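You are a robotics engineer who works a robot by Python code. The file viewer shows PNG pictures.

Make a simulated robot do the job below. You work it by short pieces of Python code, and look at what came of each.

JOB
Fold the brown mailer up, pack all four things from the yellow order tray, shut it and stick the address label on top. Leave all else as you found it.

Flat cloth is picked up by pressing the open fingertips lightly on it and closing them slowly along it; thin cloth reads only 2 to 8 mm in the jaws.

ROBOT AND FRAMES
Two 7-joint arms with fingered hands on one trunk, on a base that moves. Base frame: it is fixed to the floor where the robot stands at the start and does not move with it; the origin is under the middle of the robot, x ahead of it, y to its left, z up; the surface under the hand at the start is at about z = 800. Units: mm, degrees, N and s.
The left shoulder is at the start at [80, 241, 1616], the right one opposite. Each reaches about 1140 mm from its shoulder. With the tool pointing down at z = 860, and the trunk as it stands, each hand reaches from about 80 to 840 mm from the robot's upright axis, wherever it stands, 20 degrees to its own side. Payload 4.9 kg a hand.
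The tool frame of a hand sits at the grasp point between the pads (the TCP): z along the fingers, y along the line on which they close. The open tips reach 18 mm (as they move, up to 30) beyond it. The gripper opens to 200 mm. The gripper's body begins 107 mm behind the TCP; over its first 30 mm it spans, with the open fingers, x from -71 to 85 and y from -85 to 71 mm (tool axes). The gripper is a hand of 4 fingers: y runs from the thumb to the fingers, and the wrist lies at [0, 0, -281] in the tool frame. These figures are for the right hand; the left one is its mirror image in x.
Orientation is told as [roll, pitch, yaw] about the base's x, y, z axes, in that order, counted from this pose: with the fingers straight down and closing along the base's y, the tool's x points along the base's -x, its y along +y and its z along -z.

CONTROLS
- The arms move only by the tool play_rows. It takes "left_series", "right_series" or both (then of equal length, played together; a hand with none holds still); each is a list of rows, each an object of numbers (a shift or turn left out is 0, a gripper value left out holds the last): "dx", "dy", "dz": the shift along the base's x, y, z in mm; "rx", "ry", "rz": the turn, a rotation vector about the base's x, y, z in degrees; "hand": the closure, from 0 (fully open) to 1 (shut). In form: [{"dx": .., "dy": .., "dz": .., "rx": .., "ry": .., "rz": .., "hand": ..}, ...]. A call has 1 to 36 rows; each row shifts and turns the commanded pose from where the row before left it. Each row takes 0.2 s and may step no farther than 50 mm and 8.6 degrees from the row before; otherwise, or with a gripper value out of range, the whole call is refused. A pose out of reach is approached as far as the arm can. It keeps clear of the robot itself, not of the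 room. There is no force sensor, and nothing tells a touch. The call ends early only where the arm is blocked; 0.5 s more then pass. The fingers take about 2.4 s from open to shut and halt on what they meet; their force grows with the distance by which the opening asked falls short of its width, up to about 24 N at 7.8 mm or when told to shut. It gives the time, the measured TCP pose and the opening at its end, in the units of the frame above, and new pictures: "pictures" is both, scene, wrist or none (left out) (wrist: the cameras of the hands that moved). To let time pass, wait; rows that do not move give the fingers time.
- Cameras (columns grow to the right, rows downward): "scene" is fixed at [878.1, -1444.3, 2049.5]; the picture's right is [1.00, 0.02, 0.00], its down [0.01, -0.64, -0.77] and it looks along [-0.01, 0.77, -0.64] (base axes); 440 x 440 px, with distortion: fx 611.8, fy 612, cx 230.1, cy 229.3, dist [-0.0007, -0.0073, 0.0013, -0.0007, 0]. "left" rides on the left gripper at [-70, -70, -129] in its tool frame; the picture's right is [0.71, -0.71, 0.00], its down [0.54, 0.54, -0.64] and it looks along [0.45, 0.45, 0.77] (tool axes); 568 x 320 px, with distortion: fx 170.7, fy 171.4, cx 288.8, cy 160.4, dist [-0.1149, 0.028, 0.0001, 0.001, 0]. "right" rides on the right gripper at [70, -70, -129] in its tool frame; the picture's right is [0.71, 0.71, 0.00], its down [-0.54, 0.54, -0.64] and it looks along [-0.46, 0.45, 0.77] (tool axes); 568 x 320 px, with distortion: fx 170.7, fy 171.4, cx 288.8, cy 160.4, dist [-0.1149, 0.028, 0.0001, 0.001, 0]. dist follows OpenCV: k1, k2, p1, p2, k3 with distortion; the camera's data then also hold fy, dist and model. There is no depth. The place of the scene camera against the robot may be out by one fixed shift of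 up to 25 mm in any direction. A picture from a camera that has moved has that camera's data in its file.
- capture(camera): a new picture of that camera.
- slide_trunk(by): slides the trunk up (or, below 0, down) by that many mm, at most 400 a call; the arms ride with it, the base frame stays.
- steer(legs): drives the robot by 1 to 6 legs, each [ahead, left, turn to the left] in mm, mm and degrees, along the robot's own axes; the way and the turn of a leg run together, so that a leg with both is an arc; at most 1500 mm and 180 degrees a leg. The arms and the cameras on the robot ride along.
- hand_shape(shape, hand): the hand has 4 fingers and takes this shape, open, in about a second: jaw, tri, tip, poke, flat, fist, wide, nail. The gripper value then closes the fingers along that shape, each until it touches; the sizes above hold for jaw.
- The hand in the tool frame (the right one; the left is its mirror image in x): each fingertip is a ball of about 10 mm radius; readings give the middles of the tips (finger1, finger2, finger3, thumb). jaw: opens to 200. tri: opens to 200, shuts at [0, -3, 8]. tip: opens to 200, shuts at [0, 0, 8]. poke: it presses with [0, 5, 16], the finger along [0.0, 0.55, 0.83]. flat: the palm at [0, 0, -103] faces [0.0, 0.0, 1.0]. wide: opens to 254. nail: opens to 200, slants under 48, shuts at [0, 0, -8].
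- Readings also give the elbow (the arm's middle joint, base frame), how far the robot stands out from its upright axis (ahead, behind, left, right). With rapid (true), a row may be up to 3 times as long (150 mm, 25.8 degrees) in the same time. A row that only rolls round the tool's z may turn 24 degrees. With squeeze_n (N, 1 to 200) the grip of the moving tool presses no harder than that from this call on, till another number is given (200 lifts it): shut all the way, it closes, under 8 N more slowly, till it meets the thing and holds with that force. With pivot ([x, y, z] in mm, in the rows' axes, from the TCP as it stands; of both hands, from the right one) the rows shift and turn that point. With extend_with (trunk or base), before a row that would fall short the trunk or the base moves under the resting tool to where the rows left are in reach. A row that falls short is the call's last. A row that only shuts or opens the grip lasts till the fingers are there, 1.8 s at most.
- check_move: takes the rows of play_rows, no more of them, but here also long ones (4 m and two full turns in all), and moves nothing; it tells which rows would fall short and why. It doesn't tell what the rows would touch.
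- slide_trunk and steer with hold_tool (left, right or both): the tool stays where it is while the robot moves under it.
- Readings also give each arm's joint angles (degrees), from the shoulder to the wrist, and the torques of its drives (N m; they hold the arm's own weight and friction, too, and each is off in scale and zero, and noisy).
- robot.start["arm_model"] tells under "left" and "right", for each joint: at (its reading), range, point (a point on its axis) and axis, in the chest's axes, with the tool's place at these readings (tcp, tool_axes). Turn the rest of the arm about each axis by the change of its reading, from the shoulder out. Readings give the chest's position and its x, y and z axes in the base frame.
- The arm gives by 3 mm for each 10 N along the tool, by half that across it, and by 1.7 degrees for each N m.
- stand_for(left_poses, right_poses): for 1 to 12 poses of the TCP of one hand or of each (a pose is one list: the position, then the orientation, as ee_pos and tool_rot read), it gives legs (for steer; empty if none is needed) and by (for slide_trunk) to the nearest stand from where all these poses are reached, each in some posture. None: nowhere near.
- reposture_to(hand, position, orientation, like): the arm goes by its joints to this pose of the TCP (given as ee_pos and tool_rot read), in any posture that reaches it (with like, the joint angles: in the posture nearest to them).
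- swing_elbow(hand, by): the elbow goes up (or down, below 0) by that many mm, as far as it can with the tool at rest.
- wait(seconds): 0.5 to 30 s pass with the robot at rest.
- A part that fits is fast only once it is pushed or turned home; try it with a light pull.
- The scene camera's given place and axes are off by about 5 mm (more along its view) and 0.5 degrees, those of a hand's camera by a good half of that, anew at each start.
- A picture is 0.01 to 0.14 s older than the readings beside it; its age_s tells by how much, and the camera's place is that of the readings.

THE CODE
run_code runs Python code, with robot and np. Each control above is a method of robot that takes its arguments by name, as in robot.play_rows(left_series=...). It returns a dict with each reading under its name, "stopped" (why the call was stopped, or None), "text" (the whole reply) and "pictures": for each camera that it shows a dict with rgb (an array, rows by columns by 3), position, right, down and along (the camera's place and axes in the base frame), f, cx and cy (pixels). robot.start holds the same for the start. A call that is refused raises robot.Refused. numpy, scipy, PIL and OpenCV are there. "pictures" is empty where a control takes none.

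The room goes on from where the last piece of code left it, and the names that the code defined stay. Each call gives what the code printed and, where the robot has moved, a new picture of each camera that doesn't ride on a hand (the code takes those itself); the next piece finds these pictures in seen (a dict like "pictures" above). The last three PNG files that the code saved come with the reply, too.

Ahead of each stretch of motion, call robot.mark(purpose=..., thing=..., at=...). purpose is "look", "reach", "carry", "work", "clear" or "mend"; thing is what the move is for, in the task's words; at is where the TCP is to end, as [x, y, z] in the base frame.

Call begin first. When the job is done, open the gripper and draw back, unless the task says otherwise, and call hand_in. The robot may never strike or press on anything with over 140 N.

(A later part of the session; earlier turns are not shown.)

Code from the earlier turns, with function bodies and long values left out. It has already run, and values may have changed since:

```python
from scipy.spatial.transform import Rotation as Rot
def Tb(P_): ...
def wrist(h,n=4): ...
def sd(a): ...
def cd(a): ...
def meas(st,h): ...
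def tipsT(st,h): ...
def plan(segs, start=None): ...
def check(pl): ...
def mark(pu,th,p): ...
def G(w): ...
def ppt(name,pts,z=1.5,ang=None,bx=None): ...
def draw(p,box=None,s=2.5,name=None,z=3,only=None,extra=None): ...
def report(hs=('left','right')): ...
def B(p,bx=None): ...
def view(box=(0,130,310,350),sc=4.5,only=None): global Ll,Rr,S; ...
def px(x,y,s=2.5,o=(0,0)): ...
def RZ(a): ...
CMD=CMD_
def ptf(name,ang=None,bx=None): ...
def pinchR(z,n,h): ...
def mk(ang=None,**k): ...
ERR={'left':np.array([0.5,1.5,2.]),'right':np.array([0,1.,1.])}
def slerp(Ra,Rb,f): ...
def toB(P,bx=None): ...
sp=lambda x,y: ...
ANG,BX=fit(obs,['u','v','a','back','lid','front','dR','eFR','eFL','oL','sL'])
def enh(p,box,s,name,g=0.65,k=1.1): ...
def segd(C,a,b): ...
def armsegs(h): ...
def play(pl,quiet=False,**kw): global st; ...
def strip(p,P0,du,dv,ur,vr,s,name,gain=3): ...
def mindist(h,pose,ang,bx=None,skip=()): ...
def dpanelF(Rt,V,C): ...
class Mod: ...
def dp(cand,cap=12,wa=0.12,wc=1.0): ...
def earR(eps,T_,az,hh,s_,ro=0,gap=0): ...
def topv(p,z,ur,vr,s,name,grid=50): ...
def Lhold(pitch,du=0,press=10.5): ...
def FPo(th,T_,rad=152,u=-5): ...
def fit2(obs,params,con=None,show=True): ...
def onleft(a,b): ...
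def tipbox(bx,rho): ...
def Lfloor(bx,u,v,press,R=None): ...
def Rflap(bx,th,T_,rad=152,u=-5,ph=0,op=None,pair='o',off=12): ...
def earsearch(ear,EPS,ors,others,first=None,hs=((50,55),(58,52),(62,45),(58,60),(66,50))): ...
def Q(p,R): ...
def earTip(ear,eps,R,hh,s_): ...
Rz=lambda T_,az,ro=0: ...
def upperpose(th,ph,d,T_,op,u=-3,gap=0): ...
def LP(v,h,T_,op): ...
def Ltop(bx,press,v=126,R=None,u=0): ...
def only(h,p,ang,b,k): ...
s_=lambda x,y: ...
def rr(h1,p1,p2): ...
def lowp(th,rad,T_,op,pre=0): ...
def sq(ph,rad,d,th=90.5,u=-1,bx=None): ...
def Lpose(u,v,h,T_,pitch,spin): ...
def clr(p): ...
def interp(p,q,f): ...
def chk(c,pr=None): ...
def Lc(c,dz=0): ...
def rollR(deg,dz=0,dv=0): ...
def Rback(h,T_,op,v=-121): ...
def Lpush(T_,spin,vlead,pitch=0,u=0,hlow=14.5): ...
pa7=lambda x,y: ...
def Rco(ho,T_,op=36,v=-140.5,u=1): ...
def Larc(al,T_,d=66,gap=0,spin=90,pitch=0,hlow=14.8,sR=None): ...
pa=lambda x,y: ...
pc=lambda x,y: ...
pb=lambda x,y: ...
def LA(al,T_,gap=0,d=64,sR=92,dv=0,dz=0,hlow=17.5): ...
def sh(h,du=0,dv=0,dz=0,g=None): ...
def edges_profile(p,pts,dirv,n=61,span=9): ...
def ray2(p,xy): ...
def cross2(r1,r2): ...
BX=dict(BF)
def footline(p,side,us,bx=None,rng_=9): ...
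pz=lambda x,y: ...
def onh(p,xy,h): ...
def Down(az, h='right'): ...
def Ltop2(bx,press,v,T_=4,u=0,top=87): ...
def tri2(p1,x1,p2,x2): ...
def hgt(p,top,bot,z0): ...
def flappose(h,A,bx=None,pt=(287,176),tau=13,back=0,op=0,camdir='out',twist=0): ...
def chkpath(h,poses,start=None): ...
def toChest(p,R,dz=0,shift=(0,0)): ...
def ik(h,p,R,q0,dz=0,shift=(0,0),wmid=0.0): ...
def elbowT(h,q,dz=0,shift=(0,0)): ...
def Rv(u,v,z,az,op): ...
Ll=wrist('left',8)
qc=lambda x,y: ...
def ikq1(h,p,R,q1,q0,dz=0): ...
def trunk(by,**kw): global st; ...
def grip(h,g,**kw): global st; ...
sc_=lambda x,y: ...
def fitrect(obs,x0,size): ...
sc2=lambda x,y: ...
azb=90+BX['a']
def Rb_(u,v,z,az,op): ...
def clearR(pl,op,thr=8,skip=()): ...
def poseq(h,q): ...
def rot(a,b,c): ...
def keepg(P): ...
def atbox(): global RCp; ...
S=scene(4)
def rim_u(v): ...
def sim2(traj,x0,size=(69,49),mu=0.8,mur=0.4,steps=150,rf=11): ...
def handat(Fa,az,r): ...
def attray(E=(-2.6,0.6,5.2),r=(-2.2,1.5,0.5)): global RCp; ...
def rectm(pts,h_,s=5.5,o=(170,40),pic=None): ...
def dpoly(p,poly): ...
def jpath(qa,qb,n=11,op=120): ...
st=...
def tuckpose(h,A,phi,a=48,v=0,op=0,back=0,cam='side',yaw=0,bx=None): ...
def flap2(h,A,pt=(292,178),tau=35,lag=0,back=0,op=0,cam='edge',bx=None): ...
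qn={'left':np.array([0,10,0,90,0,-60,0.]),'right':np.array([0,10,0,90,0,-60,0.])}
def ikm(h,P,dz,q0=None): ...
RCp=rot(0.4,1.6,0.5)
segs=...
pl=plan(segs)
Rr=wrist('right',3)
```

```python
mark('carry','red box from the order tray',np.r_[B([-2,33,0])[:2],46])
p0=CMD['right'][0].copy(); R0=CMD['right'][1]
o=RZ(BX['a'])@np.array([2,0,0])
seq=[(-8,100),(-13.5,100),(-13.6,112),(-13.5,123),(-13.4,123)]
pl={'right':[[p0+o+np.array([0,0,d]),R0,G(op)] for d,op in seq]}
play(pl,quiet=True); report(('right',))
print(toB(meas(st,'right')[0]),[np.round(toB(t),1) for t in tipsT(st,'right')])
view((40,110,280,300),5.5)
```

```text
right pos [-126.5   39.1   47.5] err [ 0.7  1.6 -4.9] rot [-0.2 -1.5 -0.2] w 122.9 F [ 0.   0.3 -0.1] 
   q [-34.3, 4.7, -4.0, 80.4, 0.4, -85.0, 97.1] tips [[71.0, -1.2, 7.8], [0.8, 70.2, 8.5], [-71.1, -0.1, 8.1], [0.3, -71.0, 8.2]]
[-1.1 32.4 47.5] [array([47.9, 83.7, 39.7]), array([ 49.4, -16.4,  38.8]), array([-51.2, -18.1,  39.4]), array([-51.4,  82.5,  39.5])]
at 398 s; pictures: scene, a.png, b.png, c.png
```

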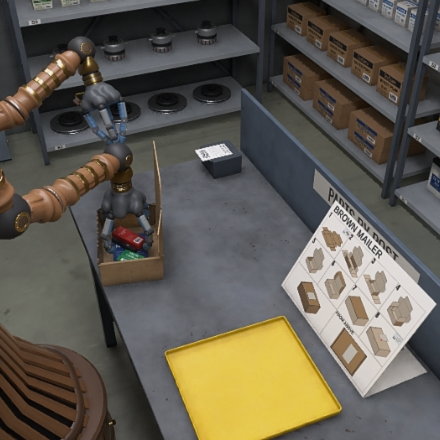

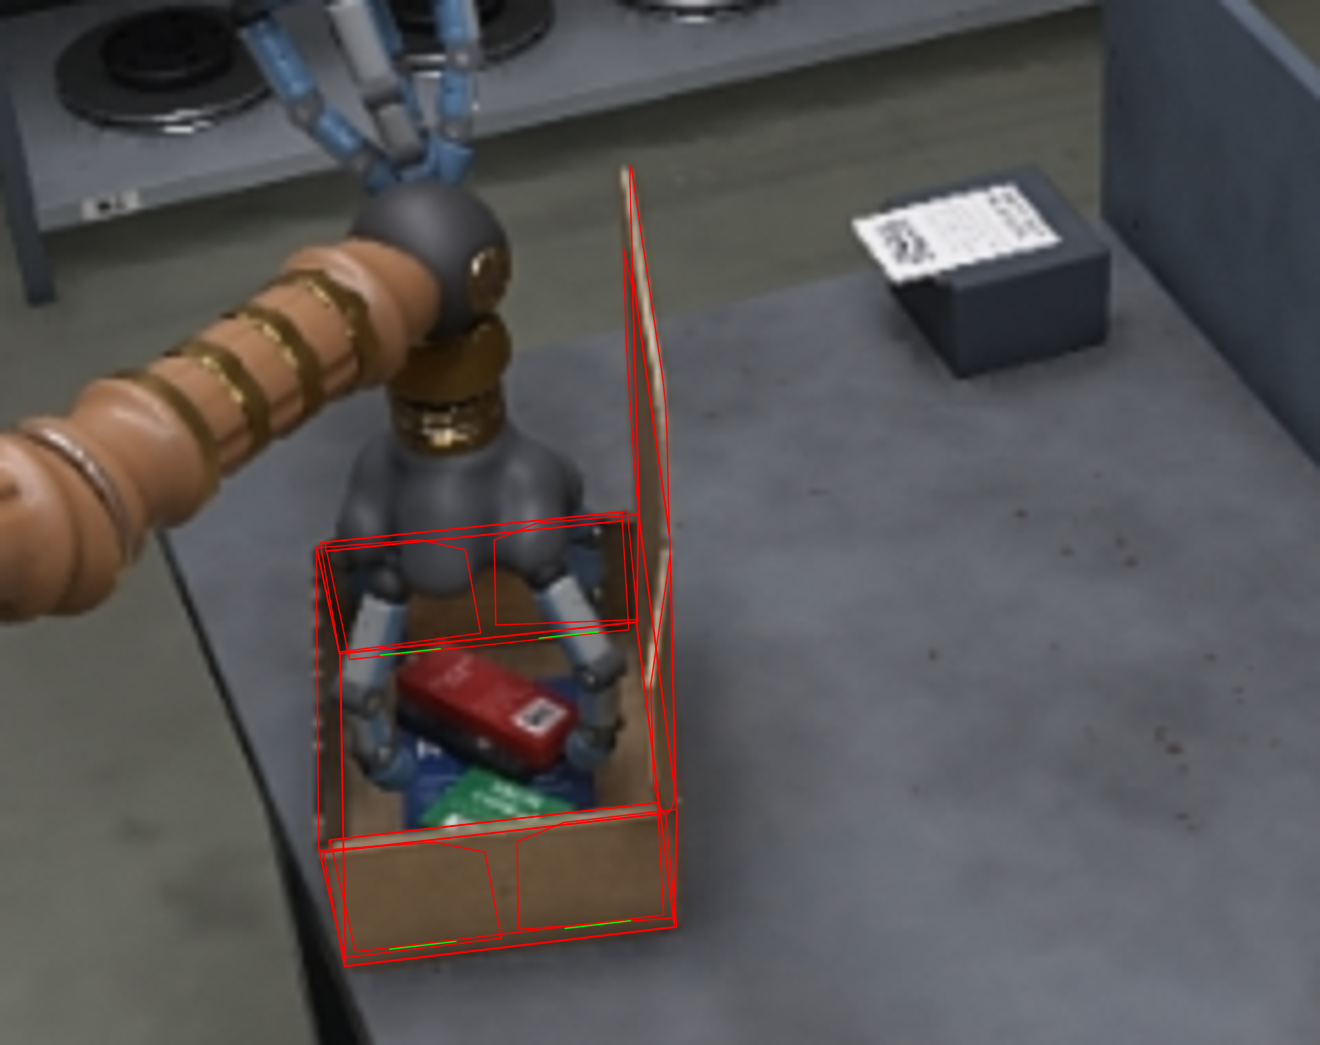

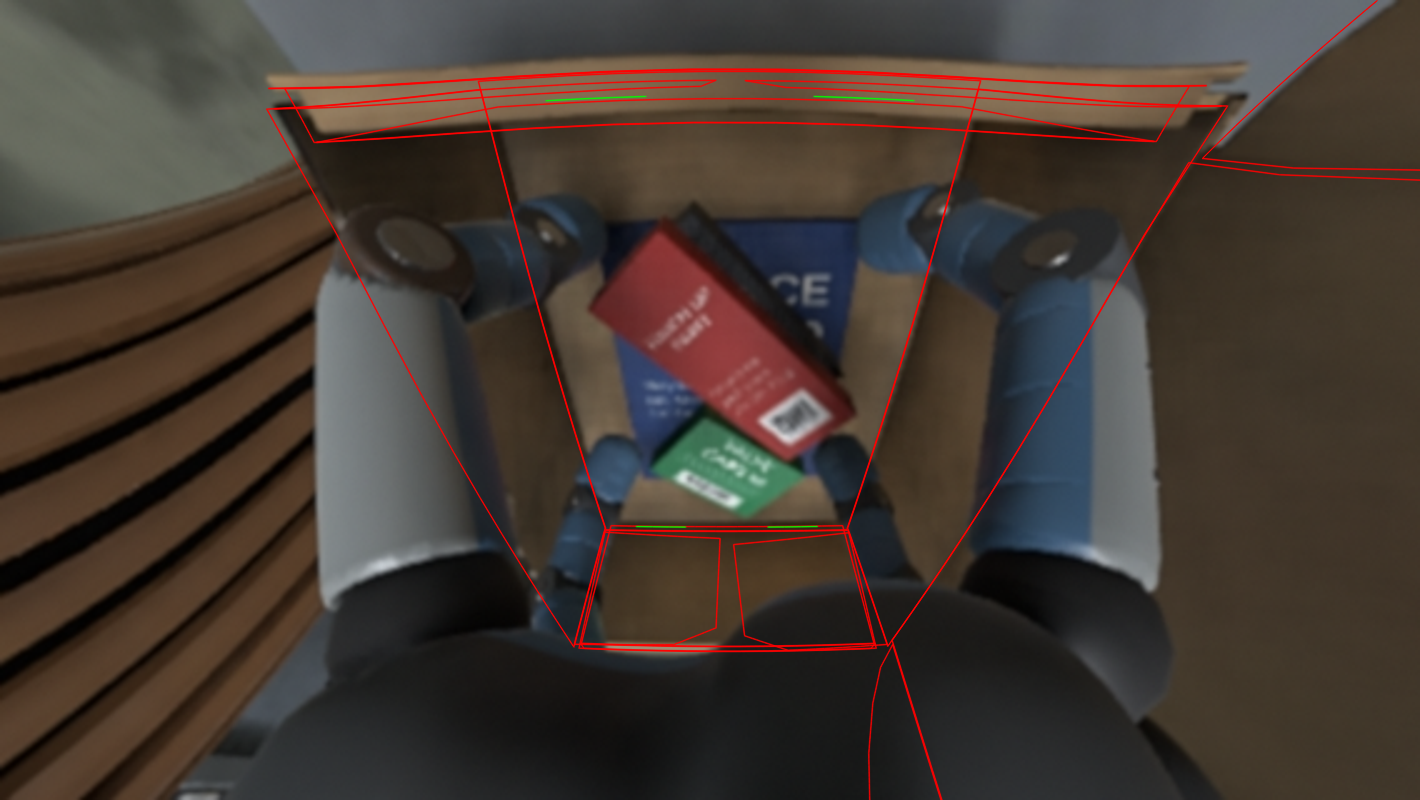

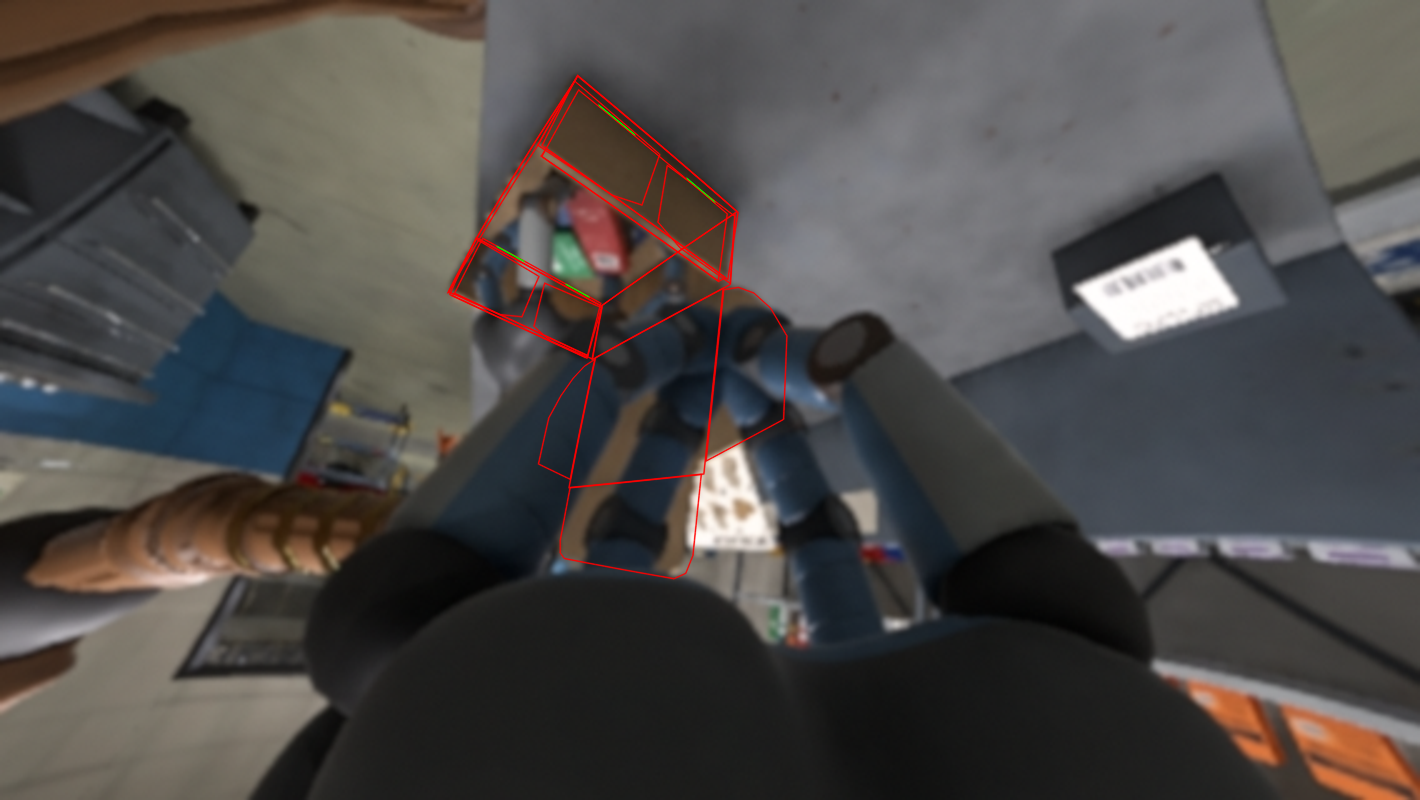

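```python
print(CMD['left'][0],meas(st,'left')[0],toB(CMD['left'][0]), CMD['left'][1])
def addE(P,E,Rc=np.eye(3)): return (P[0]+np.array(E,float),Rc@P[1],P[2])
EL=np.array([-1.5,1.5,2.5]); ER=np.array([-0.5,-1.0,5.5])
A0=mk(dR=12)
Lh=tuckpose('left',A0,70,a=53,op=55,back=50)
Rh=flap2('right',A0,back=80,op=60)
print(np.round(toB(Lh[0])),np.round(toB(Rh[0])))
Lc0=tuple(CMD['left'])
Lm=(B([20,150,360]),slerp(Lc0[1],Lh[1],0.6),G(30))
R1=Rb_(-2,31,85,azb,123); R2=Rb_(-12,20,135,azb+8,115); R3=Rb_(-25,-50,200,azb+65,95); R4=(B([5,-165,275]),slerp(Down(azb+140),Rh[1],0.35),G(75))
segs=[dict(right=R1,v=20),dict(right=R2,v=28),dict(right=R3,left=interp(Lc0,Lm,0.3),v=40,w=8.4),dict(right=R4,left=Lm,v=40,w=8.4),dict(right=addE(Rh,ER),left=addE(Lh,EL),v=35,w=8.4)]
pl=plan(segs)
for i,(a,b) in enumerate(zip(pl['left'],pl['right'])):
    print(i,np.round(toB(a[0])),mindist('left',a,A0,BX),np.round(toB(b[0])),mindist('right',b,A0,BX),rr(0,a,b))
check(pl)
```

```text
[-80.6 257.3 256.1] [-79.9 257.2 254.2] [-10.9 255.1 256.1] [[ 1.  -0.3  0.1]
 [-0.2 -0.9 -0.5]
 [ 0.2  0.4 -0.9]]
[ 85.   0. 357.] [  81. -226.  279.]
0 [-11. 255. 256.] (104.7, 'f32', 'dL') [-2. 31. 72.] (18.5, 'f20', 'lid') (93.2, 'f22', 'cam')
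1 [-11. 255. 256.] (104.7, 'f32', 'dL') [-3. 31. 91.] (20.5, 'f20', 'lid') (84.1, 'f21', 'cam')
2 [-11. 255. 256.] (104.7, 'f32', 'dL') [ -8.  25. 116.] (22.7, 'f20', 'lid') (78.9, 'f21', 'cam')
3 [-11. 255. 256.] (104.7, 'f32', 'dL') [-13.  20. 141.] (25.6, 'f20', 'lid') (77.7, 'f21', 'cam')
4 [-10. 251. 261.] (102.9, 'f32', 'dL') [-15.  10. 150.] (21.4, 'f20', 'lid') (85.0, 'f21', 'cam')
5 [ -8. 246. 265.] (101.5, 'f32', 'dL') [-17.  -0. 159.] (18.9, 'f20', 'lid') (95.3, 'f20', 'cam')
6 [ -7. 242. 269.] (100.4, 'f32', 'dL') [-19. -10. 169.] (18.2, 'f20', 'lid') (109.0, 'f20', 'cam')
7 [ -6. 237. 274.] (99.7, 'f32', 'dL') [-21. -20. 178.] (19.2, 'f20', 'lid') (125.1, 'f20', 'cam')
8 [ -4. 233. 278.] (99.3, 'f32', 'dL') [-23. -30. 187.] (22.1, 'f20', 'lid') (136.4, 'f21', 'f10')
9 [ -3. 228. 283.] (98.9, 'f3tip', 'dL') [-25. -40. 197.] (26.7, 'f20', 'lid') (141.7, 'f20', 'body')
10 [ -2. 224. 287.] (98.8, 'f3tip', 'dL') [-26. -50. 206.] (33.0, 'f20', 'tuck') (148.0, 'f20', 'body')
11 [  0. 217. 294.] (99.5, 'f3tip', 'dL') [-24. -61. 212.] (36.6, 'f20', 'tuck') (150.9, 'f20', 'body')
12 [  2. 210. 300.] (100.8, 'f3tip', 'dL') [-21. -71. 218.] (41.5, 'f20', 'tuck') (153.5, 'f20', 'body')
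13 [  4. 203. 307.] (97.3, 'f31', 'tuck') [-18. -82. 225.] (47.4, 'f20', 'tuck') (157.4, 'f20', 'body')
14 [  6. 197. 314.] (91.0, 'f31', 'tuck') [-15. -92. 231.] (48.4, 'f31', 'dR') (162.5, 'f20', 'body')
15 [  8. 190. 320.] (85.6, 'f31', 'tuck') [ -12. -102.  237.] (44.1, 'f31', 'dR') (168.8, 'f20', 'body')
16 [ 10. 183. 327.] (80.9, 'f31', 'tuck') [  -9. -113.  244.] (41.3, 'f30', 'tuck') (169.8, 'f21', 'f20')
17 [ 12. 177. 334.] (76.4, 'f31', 'tuck') [  -6. -123.  250.] (38.0, 'f30', 'tuck') (167.8, 'f21', 'f20')
18 [ 14. 170. 340.] (72.7, 'f31', 'tuck') [  -4. -134.  256.] (35.7, 'f30', 'tuck') (167.5, 'f20', 'f20')
19 [ 16. 163. 347.] (69.9, 'f32', 'tuck') [  -1. -144.  262.] (34.6, 'f30', 'tuck') (169.0, 'f20', 'f20')
20 [ 18. 157. 353.] (67.6, 'f32', 'tuck') [   2. -155.  269.] (35.4, 'f31', 'tuck') (172.5, 'f20', 'f20')
21 [ 20. 150. 360.] (65.8, 'f3tip', 'tuck') [   5. -165.  275.] (37.6, 'f31', 'tuck') (178.0, 'f20', 'f20')
22 [ 33. 120. 360.] (47.1, 'f3tip', 'tuck') [  20. -177.  277.] (42.9, 'f31', 'tuck') (164.3, 'f20', 'f20')
23 [ 45.  90. 360.] (35.9, 'f3tip', 'tuck') [  35. -190.  279.] (43.5, 'f3tip', 'dR') (151.9, 'f20', 'f20')
24 [ 58.  61. 360.] (27.1, 'thtip', 'tuck') [  50. -202.  281.] (47.8, 'thtip', 'dR') (140.9, 'f20', 'f20')
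25 [ 71.  31. 360.] (21.1, 'thtip', 'tuck') [  66. -214.  283.] (52.7, 'thtip', 'dR') (131.2, 'f20', 'f20')
26 [ 83.   1. 360.] (22.4, 'f3tip', 'tuck') [  81. -227.  285.] (62.1, 'thtip', 'dR') (123.0, 'f20', 'f20')
left 27 rows: every row is in reach
left fingertips at the last pose, as now bent (base frame): [[655.0, -29.0, 1148.0], [657.0, -42.0, 1148.0], [669.0, -40.0, 1152.0], [667.0, -27.0, 1152.0]]
right 27 rows: every row is in reach
right fingertips at the last pose, as now bent (base frame): [[639.0, -295.0, 1049.0], [646.0, -212.0, 1106.0], [746.0, -215.0, 1097.0], [739.0, -297.0, 1041.0]]
at 398 s; pictures: scene
```

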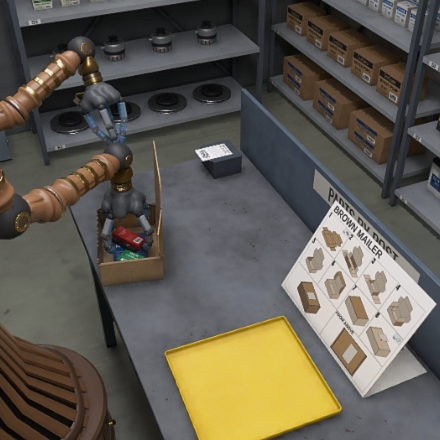

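```python
Lm=(B([20,150,372]),Lm[1],Lm[2])
Lh=tuckpose('left',A0,70,a=53,op=55,back=55)
segs=[dict(right=R1,v=20),dict(right=R2,v=28),dict(right=R3,left=interp(Lc0,Lm,0.3),v=40,w=8.4),dict(right=R4,left=Lm,v=40,w=8.4),dict(right=addE(Rh,ER),left=addE(Lh,EL),v=32,w=8.4)]
pl=plan(segs)
mark('reach','tuck and dust flap of the mailer lid',Lh[0])
play(pl)
print(toB(meas(st,'left')[0]),toB(Lh[0]),toB(meas(st,'right')[0]),toB(Rh[0]))
view((40,60,280,300),4.5)
```

```text
left pos [-53.1 -14.1 364.4] err [ 1.1 -2.3 -0.2] rot [ 0.1  0.4 -0. ] w 54.6 F [0.  0.  0.8] 
   q [-82.8, 7.4, 56.3, 124.3, -10.6, -108.7, -128.6] tips [[-36.0, 0.1, 7.6], [0.5, 37.3, 7.8], [37.8, 0.8, 8.0], [0.5, -37.2, 8.1]]
right pos [-111.4 -231.7  278.6] err [ 0.3  0.4 -6.3] rot [0.9 1.6 0.4] w 58.8 F [-0.1  0.4 -0. ] 
   q [-26.4, -12.5, 39.0, 120.6, 43.4, -101.4, -107.0] tips [[38.9, -0.4, 8.4], [0.0, 39.8, 7.8], [-38.9, -0.4, 7.7], [-0.7, -39.2, 7.9]]
[ 83.3  -0.9 364.4] [ 83.5  -0.  362.1] [  80.9 -226.2  278.6] [  81.  -225.5  279.4]
at 418 s; pictures: scene, a.png, b.png, c.png
```

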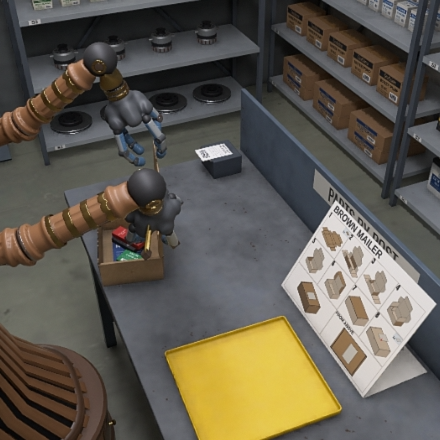

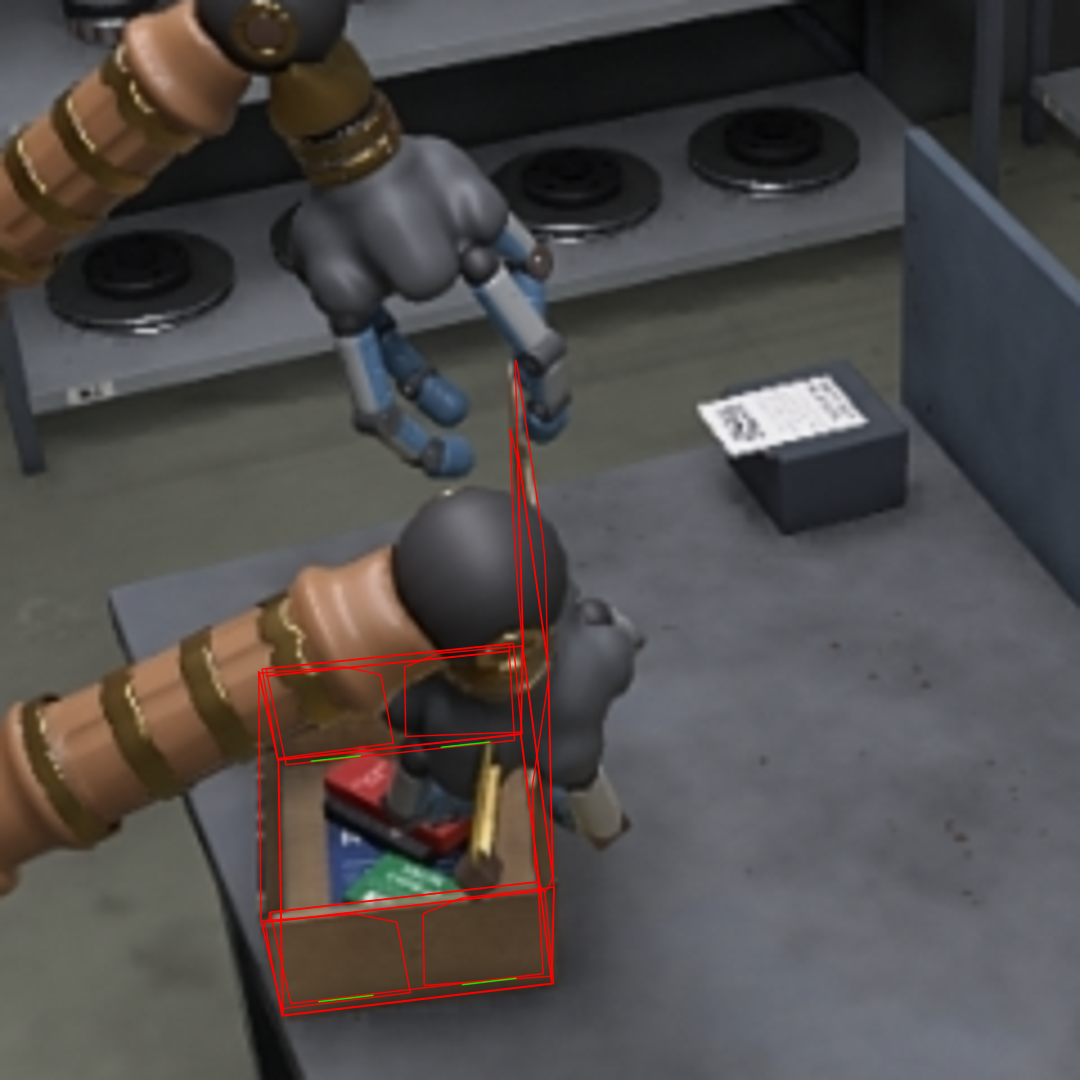

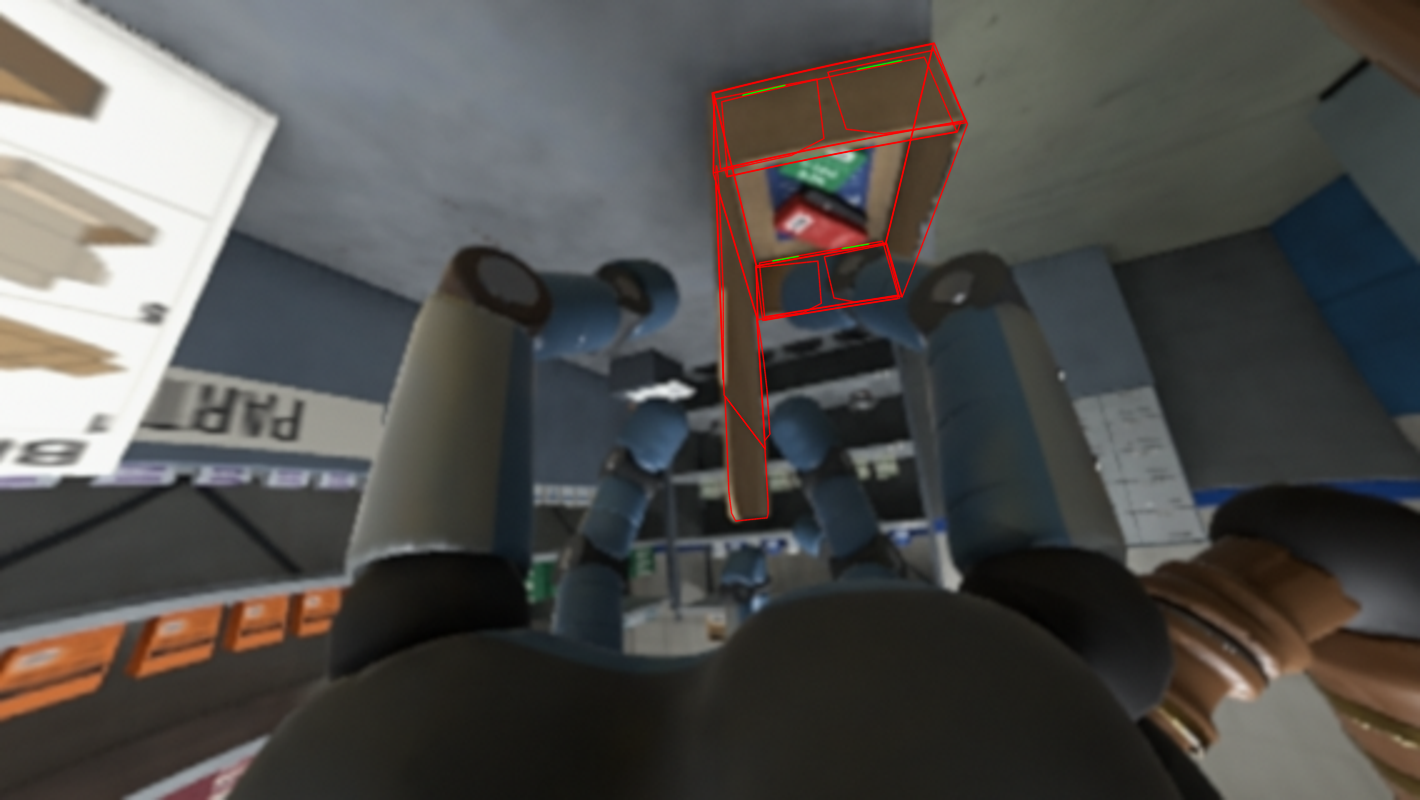

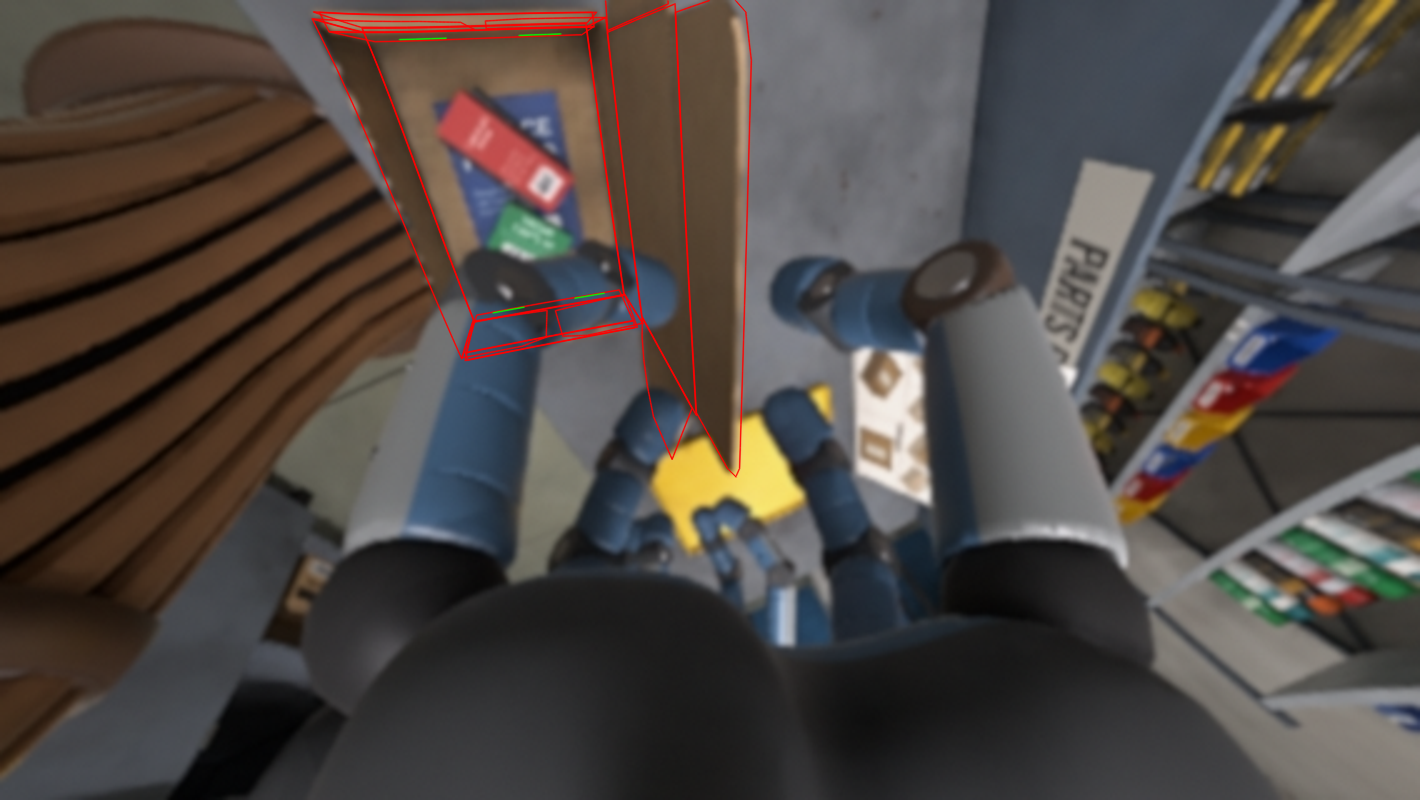

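```python
ANG['lid']=3; A0=mk(dR=12)
EL=np.array([-1.0,2.0,0.5])
TS=[(10,54,6),(25,38,8),(45,29,6),(65,23,3),(85,18,1),(105,15,1)]
Lg=tuckpose('left',A0,70,a=53,op=55)
poses=[addE(Lg,EL)]+[addE(tuckpose('left',mk(A0,tuck=t,lid=l),p,a=53),EL) for t,p,l in TS]
print(chkpath('left',poses))
q=np.array(st['left_joint angles'])
for P,(t,p,l) in zip(poses,[(0,70,3)]+TS):
    q,e=ik('left',P[0],P[1],q); print(np.round(q),round(e,1),np.round(elbowT('left',q)),np.round(toB(P[0])),mindist('left',P,mk(A0,tuck=t,lid=l),BX,skip=['tuck']),rr(0,P,(*meas(st,'right'),G(60))))
print(Tb(st['left_elbow']))
```

```text
every row is in reach
left 
[ -83.    4.   57.  118.   -7. -100. -126.] 0.0 [-473.  171.  403.] [ 97.   2. 311.] (38.5, 'f1tip', 'lid') (120.3, 'f20', 'f21')
[ -83.  -15.   42.  126.   -7.  -82. -105.] 0.0 [-497.  314.  409.] [ 75.   2. 309.] (38.9, 'f2tip', 'lid') (133.2, 'f20', 'f21')
[-81. -28.  28. 126. -24. -64. -86.] 0.0 [-522.  397.  435.] [ 52.   2. 303.] (39.0, 'f1tip', 'lid') (131.5, 'f30', 'f20')
[-79. -31.  22. 123. -40. -55. -73.] 0.0 [-536.  418.  445.] [ 45.   2. 292.] (40.2, 'f2tip', 'lid') (130.7, 'f30', 'f21')
[-78. -32.  19. 118. -52. -50. -62.] 0.0 [-543.  420.  446.] [ 44.   2. 278.] (41.9, 'f1tip', 'lid') (131.1, 'f30', 'f21')
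[-77. -31.  17. 112. -64. -47. -51.] 0.0 [-545.  417.  445.] [ 44.   2. 262.] (41.1, 'thtip', 'lid') (132.0, 'f30', 'f21')
[-78. -30.  16. 107. -72. -46. -42.] 0.0 [-542.  412.  442.] [ 45.   2. 243.] (38.1, 'f3tip', 'lid') (133.5, 'f30', 'f21')
[-467.9  147.1  408.8]
at 418 s; pictures: scene
```

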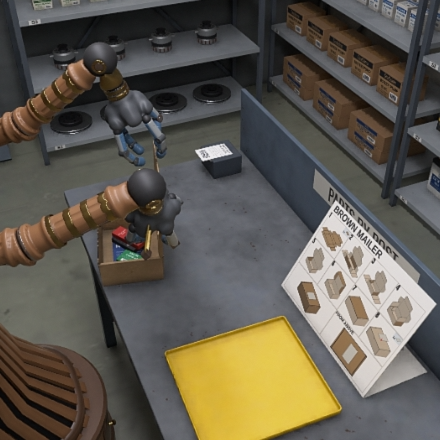

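```python
Lg=tuckpose('left',A0,70,a=53,op=50)
pl=plan([dict(left=addE(tuckpose('left',A0,72,a=53,op=55,back=28),EL+RZ(BX['a'])@[4,0,0]),v=16),dict(left=addE(Lg,EL),v=14),dict(left=addE(tuckpose('left',mk(A0,tuck=1),68,a=53,op=0),EL),n=3)])
print([mindist('left',p,A0,BX) for p in pl['left']])
mark('reach','tuck of the mailer lid',Lg[0])
play(pl,quiet=True,squeeze_n=200); grip('left',1.0)
print(toB(meas(st,'left')[0]))
view((40,60,280,300),4.5)
```

```text
[(15.6, 'f3tip', 'tuck'), (9.1, 'thtip', 'tuck'), (8.1, 'f3tip', 'tuck'), (9.9, 'f3tip', 'tuck'), (4.1, 'f3tip', 'tuck'), (-1.7, 'f3tip', 'tuck'), (-5.5, 'f3tip', 'tuck')]
left pos [-39.3 -15.8 309.7] err [ 0.9 -1.1 -1.4] rot [-0.2  0.6 -0.4] w 9.8 F [ 1.2 -0.6  1.5] 
   q [-83.3, 1.6, 54.8, 119.2, -6.2, -99.0, -123.1] tips [[-11.2, 2.7, 7.3], [-1.4, 12.3, 6.2], [10.1, -1.0, 7.3], [0.3, -10.4, 6.0]]
[array([-44.1,  -8.4, 299.3]), array([-47.8, -21.6, 300.4]), array([-31.3, -24.6, 305.8]), array([-28.6, -11.3, 306.8])]
[ 97.    0.8 309.7]
at 421 s; pictures: scene, a.png, b.png, c.png
```

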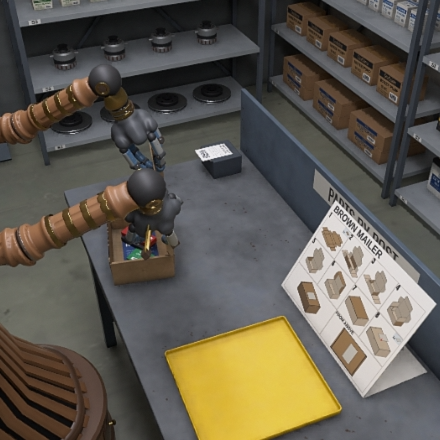

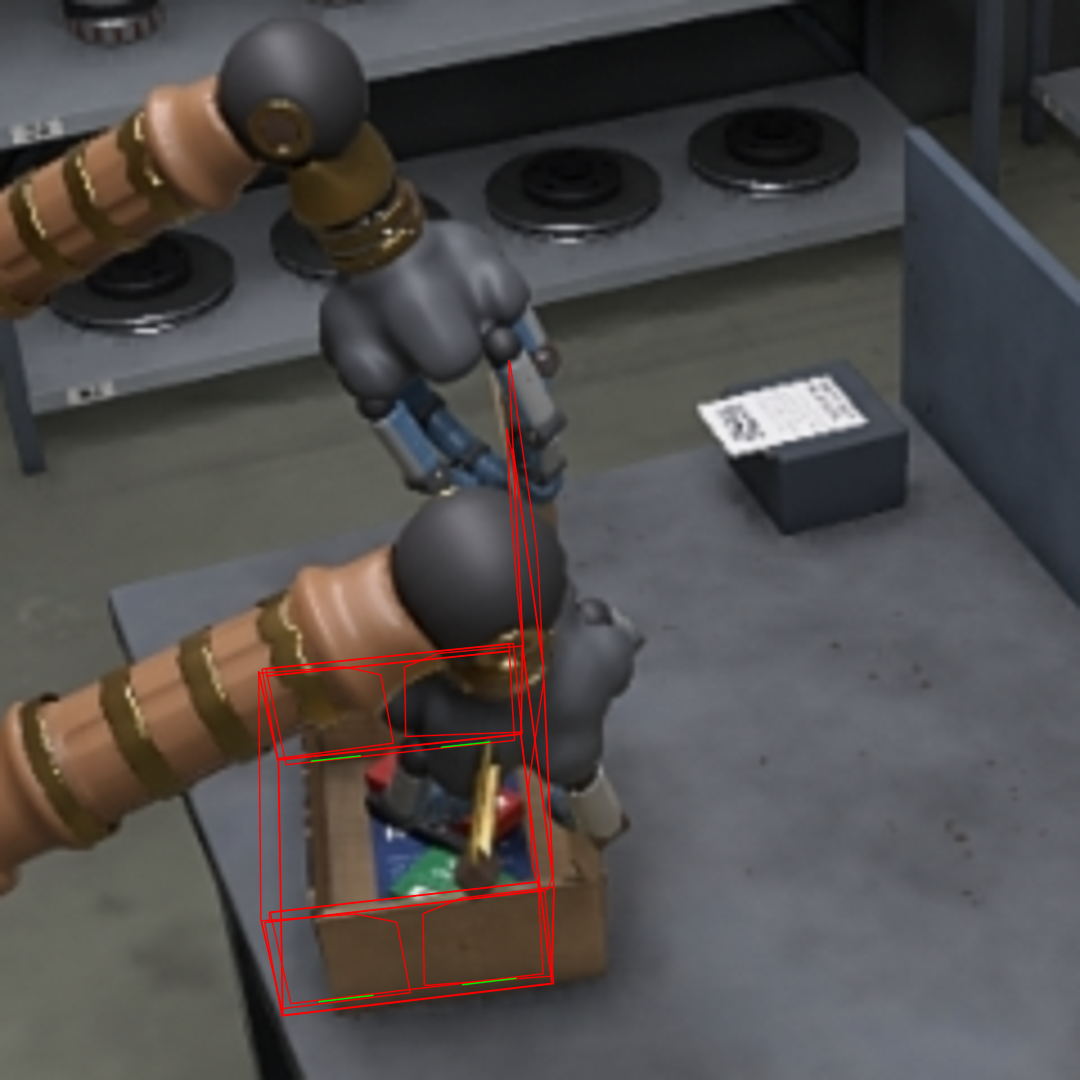

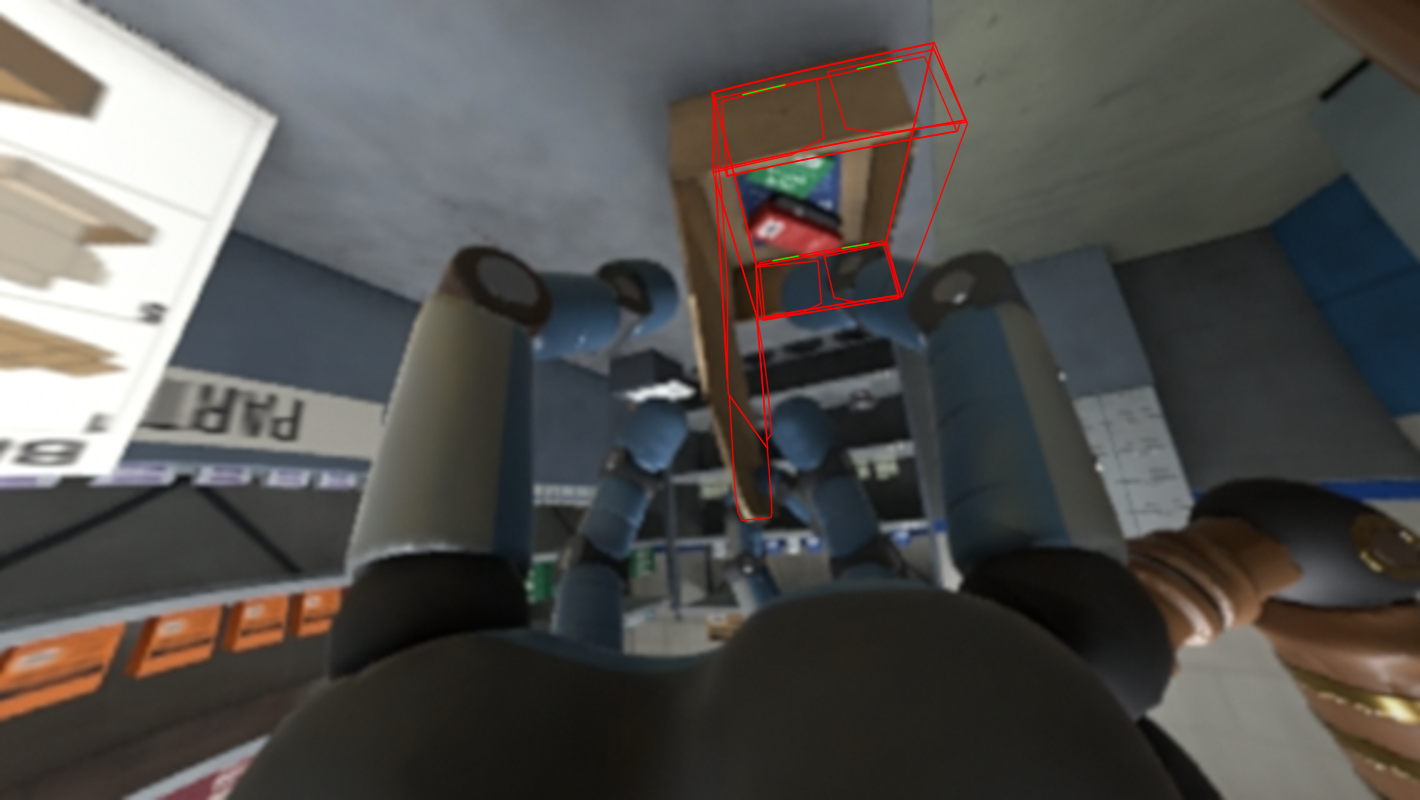

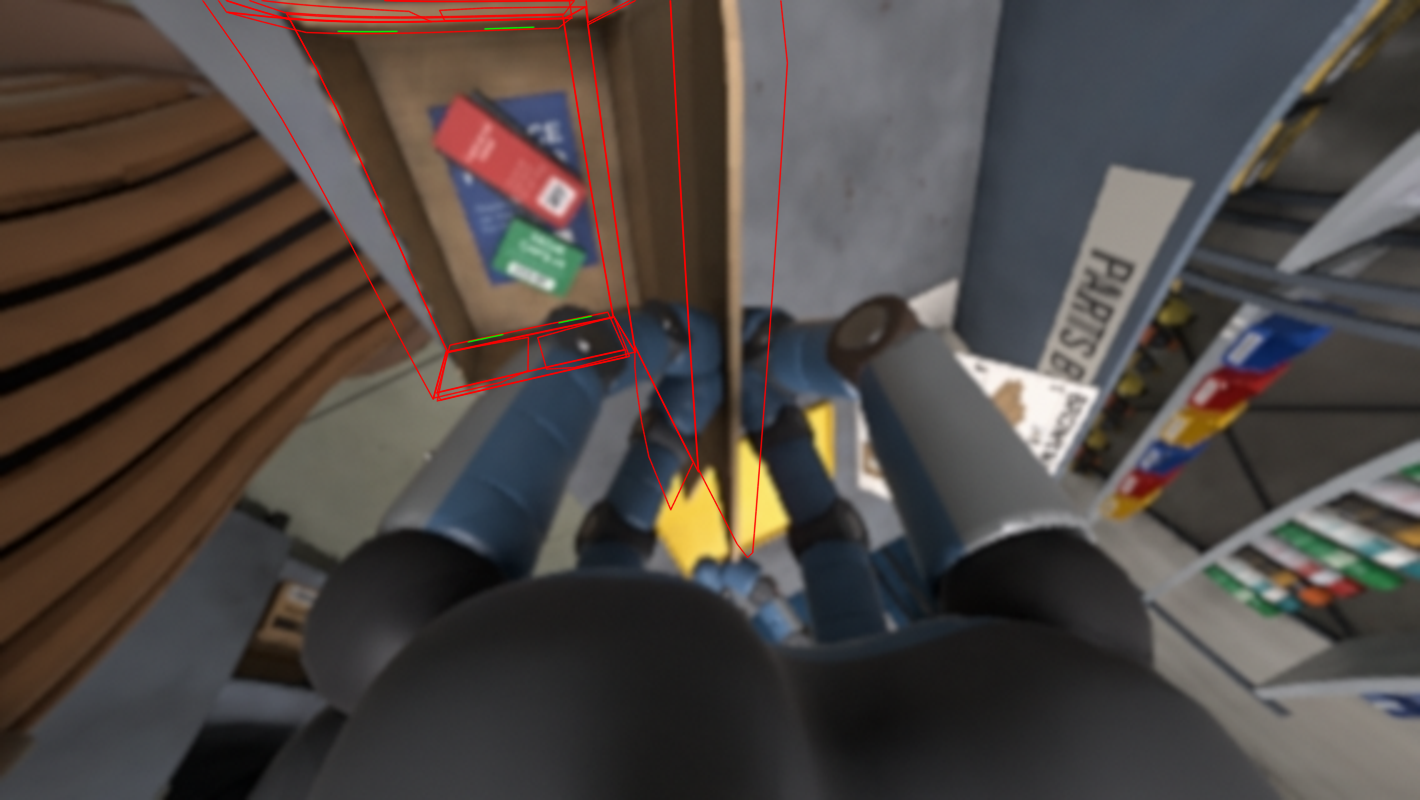

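```python
enh(Rr,(240,5,400,225),5,'b.png',g=0.8); enh(S,(95,200,200,300),10,'a.png',g=0.8)
```

```text
at 421 s; pictures: b.png, a.png
```

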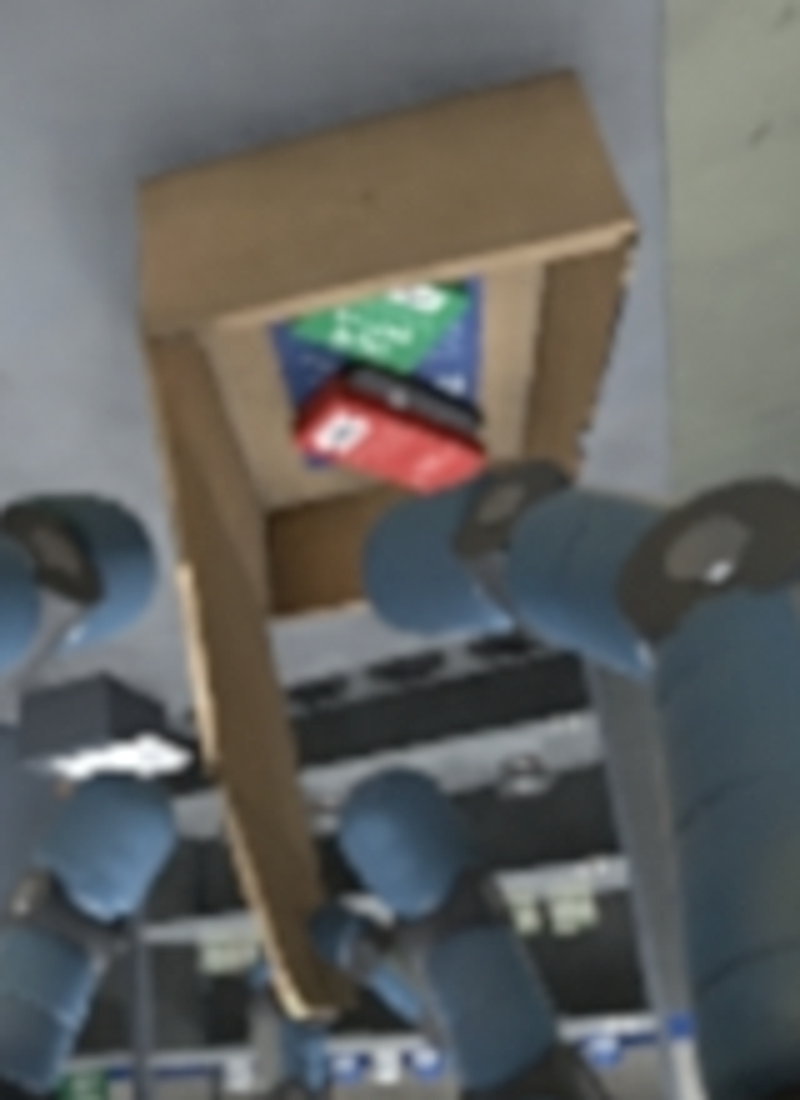

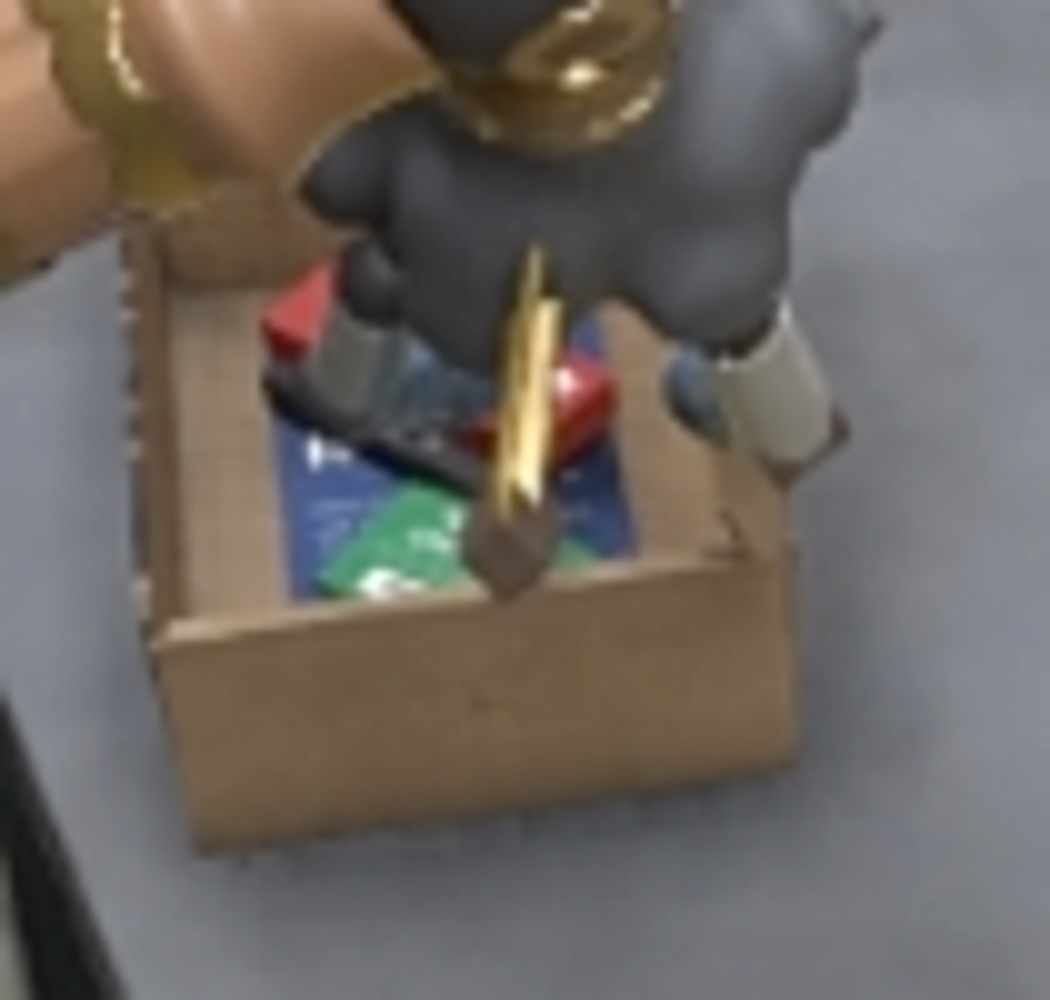

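```python
pr=lambda x,y: px(x,y,5,(240,5)); ps=lambda x,y: px(x,y,10,(95,200))
obs=[(Rr,'oR',[(87,-131)],pr(139,187)),(Rr,'oR',[(-87,-131)],pr(574,70)),(Rr,'oR',[(-87,-212.5)],pr(634,224)),
(Rr,'dR',[(242,-194)],pr(183,567)),(Rr,'dR',[(305,-194)],pr(209,760)),(Rr,'tuck',[(409,-110)],pr(292,1013)),(Rr,'tuck',[(336,-116),(396,-116)],pr(243,880)),(Rr,'tuck',[(336,-116),(396,-116)],pr(272,970)),
(Rr,'dR',[(170,-120)],pr(158,337)),
(S,'oR',[(-87,-131)],ps(197,855)),(S,'oR',[(87,-131)],ps(797,762)),(S,'oR',[(-87,-212.5)],ps(157,648)),
(Ll,'tuck',[(414,-97),(414,97)],px(733,50)),(Ll,'tuck',[(414,-97),(414,97)],px(735,300)),(Ll,'tuck',[(414,-97),(414,97)],px(735,520)),
(Ll,'front',[(-168.5,-128),(-168.5,128)],px(316,72)),(Ll,'front',[(-168.5,-128),(-168.5,128)],px(420,287))]
a,b=fit2(obs,['u','v','a','back','lid','tuck','dR'])
a2,b2=fit2(obs,['u','v','a','p','w','back','lid','tuck','dR'])
ANG.update(a); BX.update(b)
draw(Rr,name='b.png',z=1.5); draw(Ll,name='c.png',z=1.5)
tp=np.mean(tipsT(st,'left'),0); Rp,t=ptf('tuck'); print((tp-t)@Rp, toB(tp))
```

```text
{'u': -103.9, 'v': 12.3, 'a': -10.1, 'back': 84.9, 'lid': -8.9, 'tuck': 60.2, 'dR': 58.9} res [  4.9  -1.5   0.9   2.6  -1.3  -1.4   2.4  -2.   -2.5  -7.9  12.   11.9 -13.1   7.8   3.1 -17.3   7.4 -10.   -7.9   2.2   8.   -5.7  -1.2   2.4
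  -1.3  -0.9   3.4  -1.4  -0.3   2.3  -1.7  -1.4   3.1  -1.3  -6.    3.2   0.1]
{'u': -99.0, 'v': -19.2, 'a': -14.6, 'p': -6.9, 'w': 35.9, 'back': 85.4, 'lid': -16.7, 'tuck': 77.9, 'dR': 48.3} res [  1.4  -4.2  -2.3  -0.8   0.2   0.3   0.9   2.9   2.9  -6.    9.2   9.3  -2.9   0.5  -3.   -8.9   3.8  -3.2 -13.4   0.9   8.9  -7.3  -2.2   0.7
  -1.3  -1.2   3.5  -2.4  -1.3   1.3   0.6   0.9  -0.8   1.1   2.3   0.3   1.6]
[421.5 -16.8   4.7] [ 69.9 -16.8 303.1]
at 421 s; pictures: b.png, c.png
```

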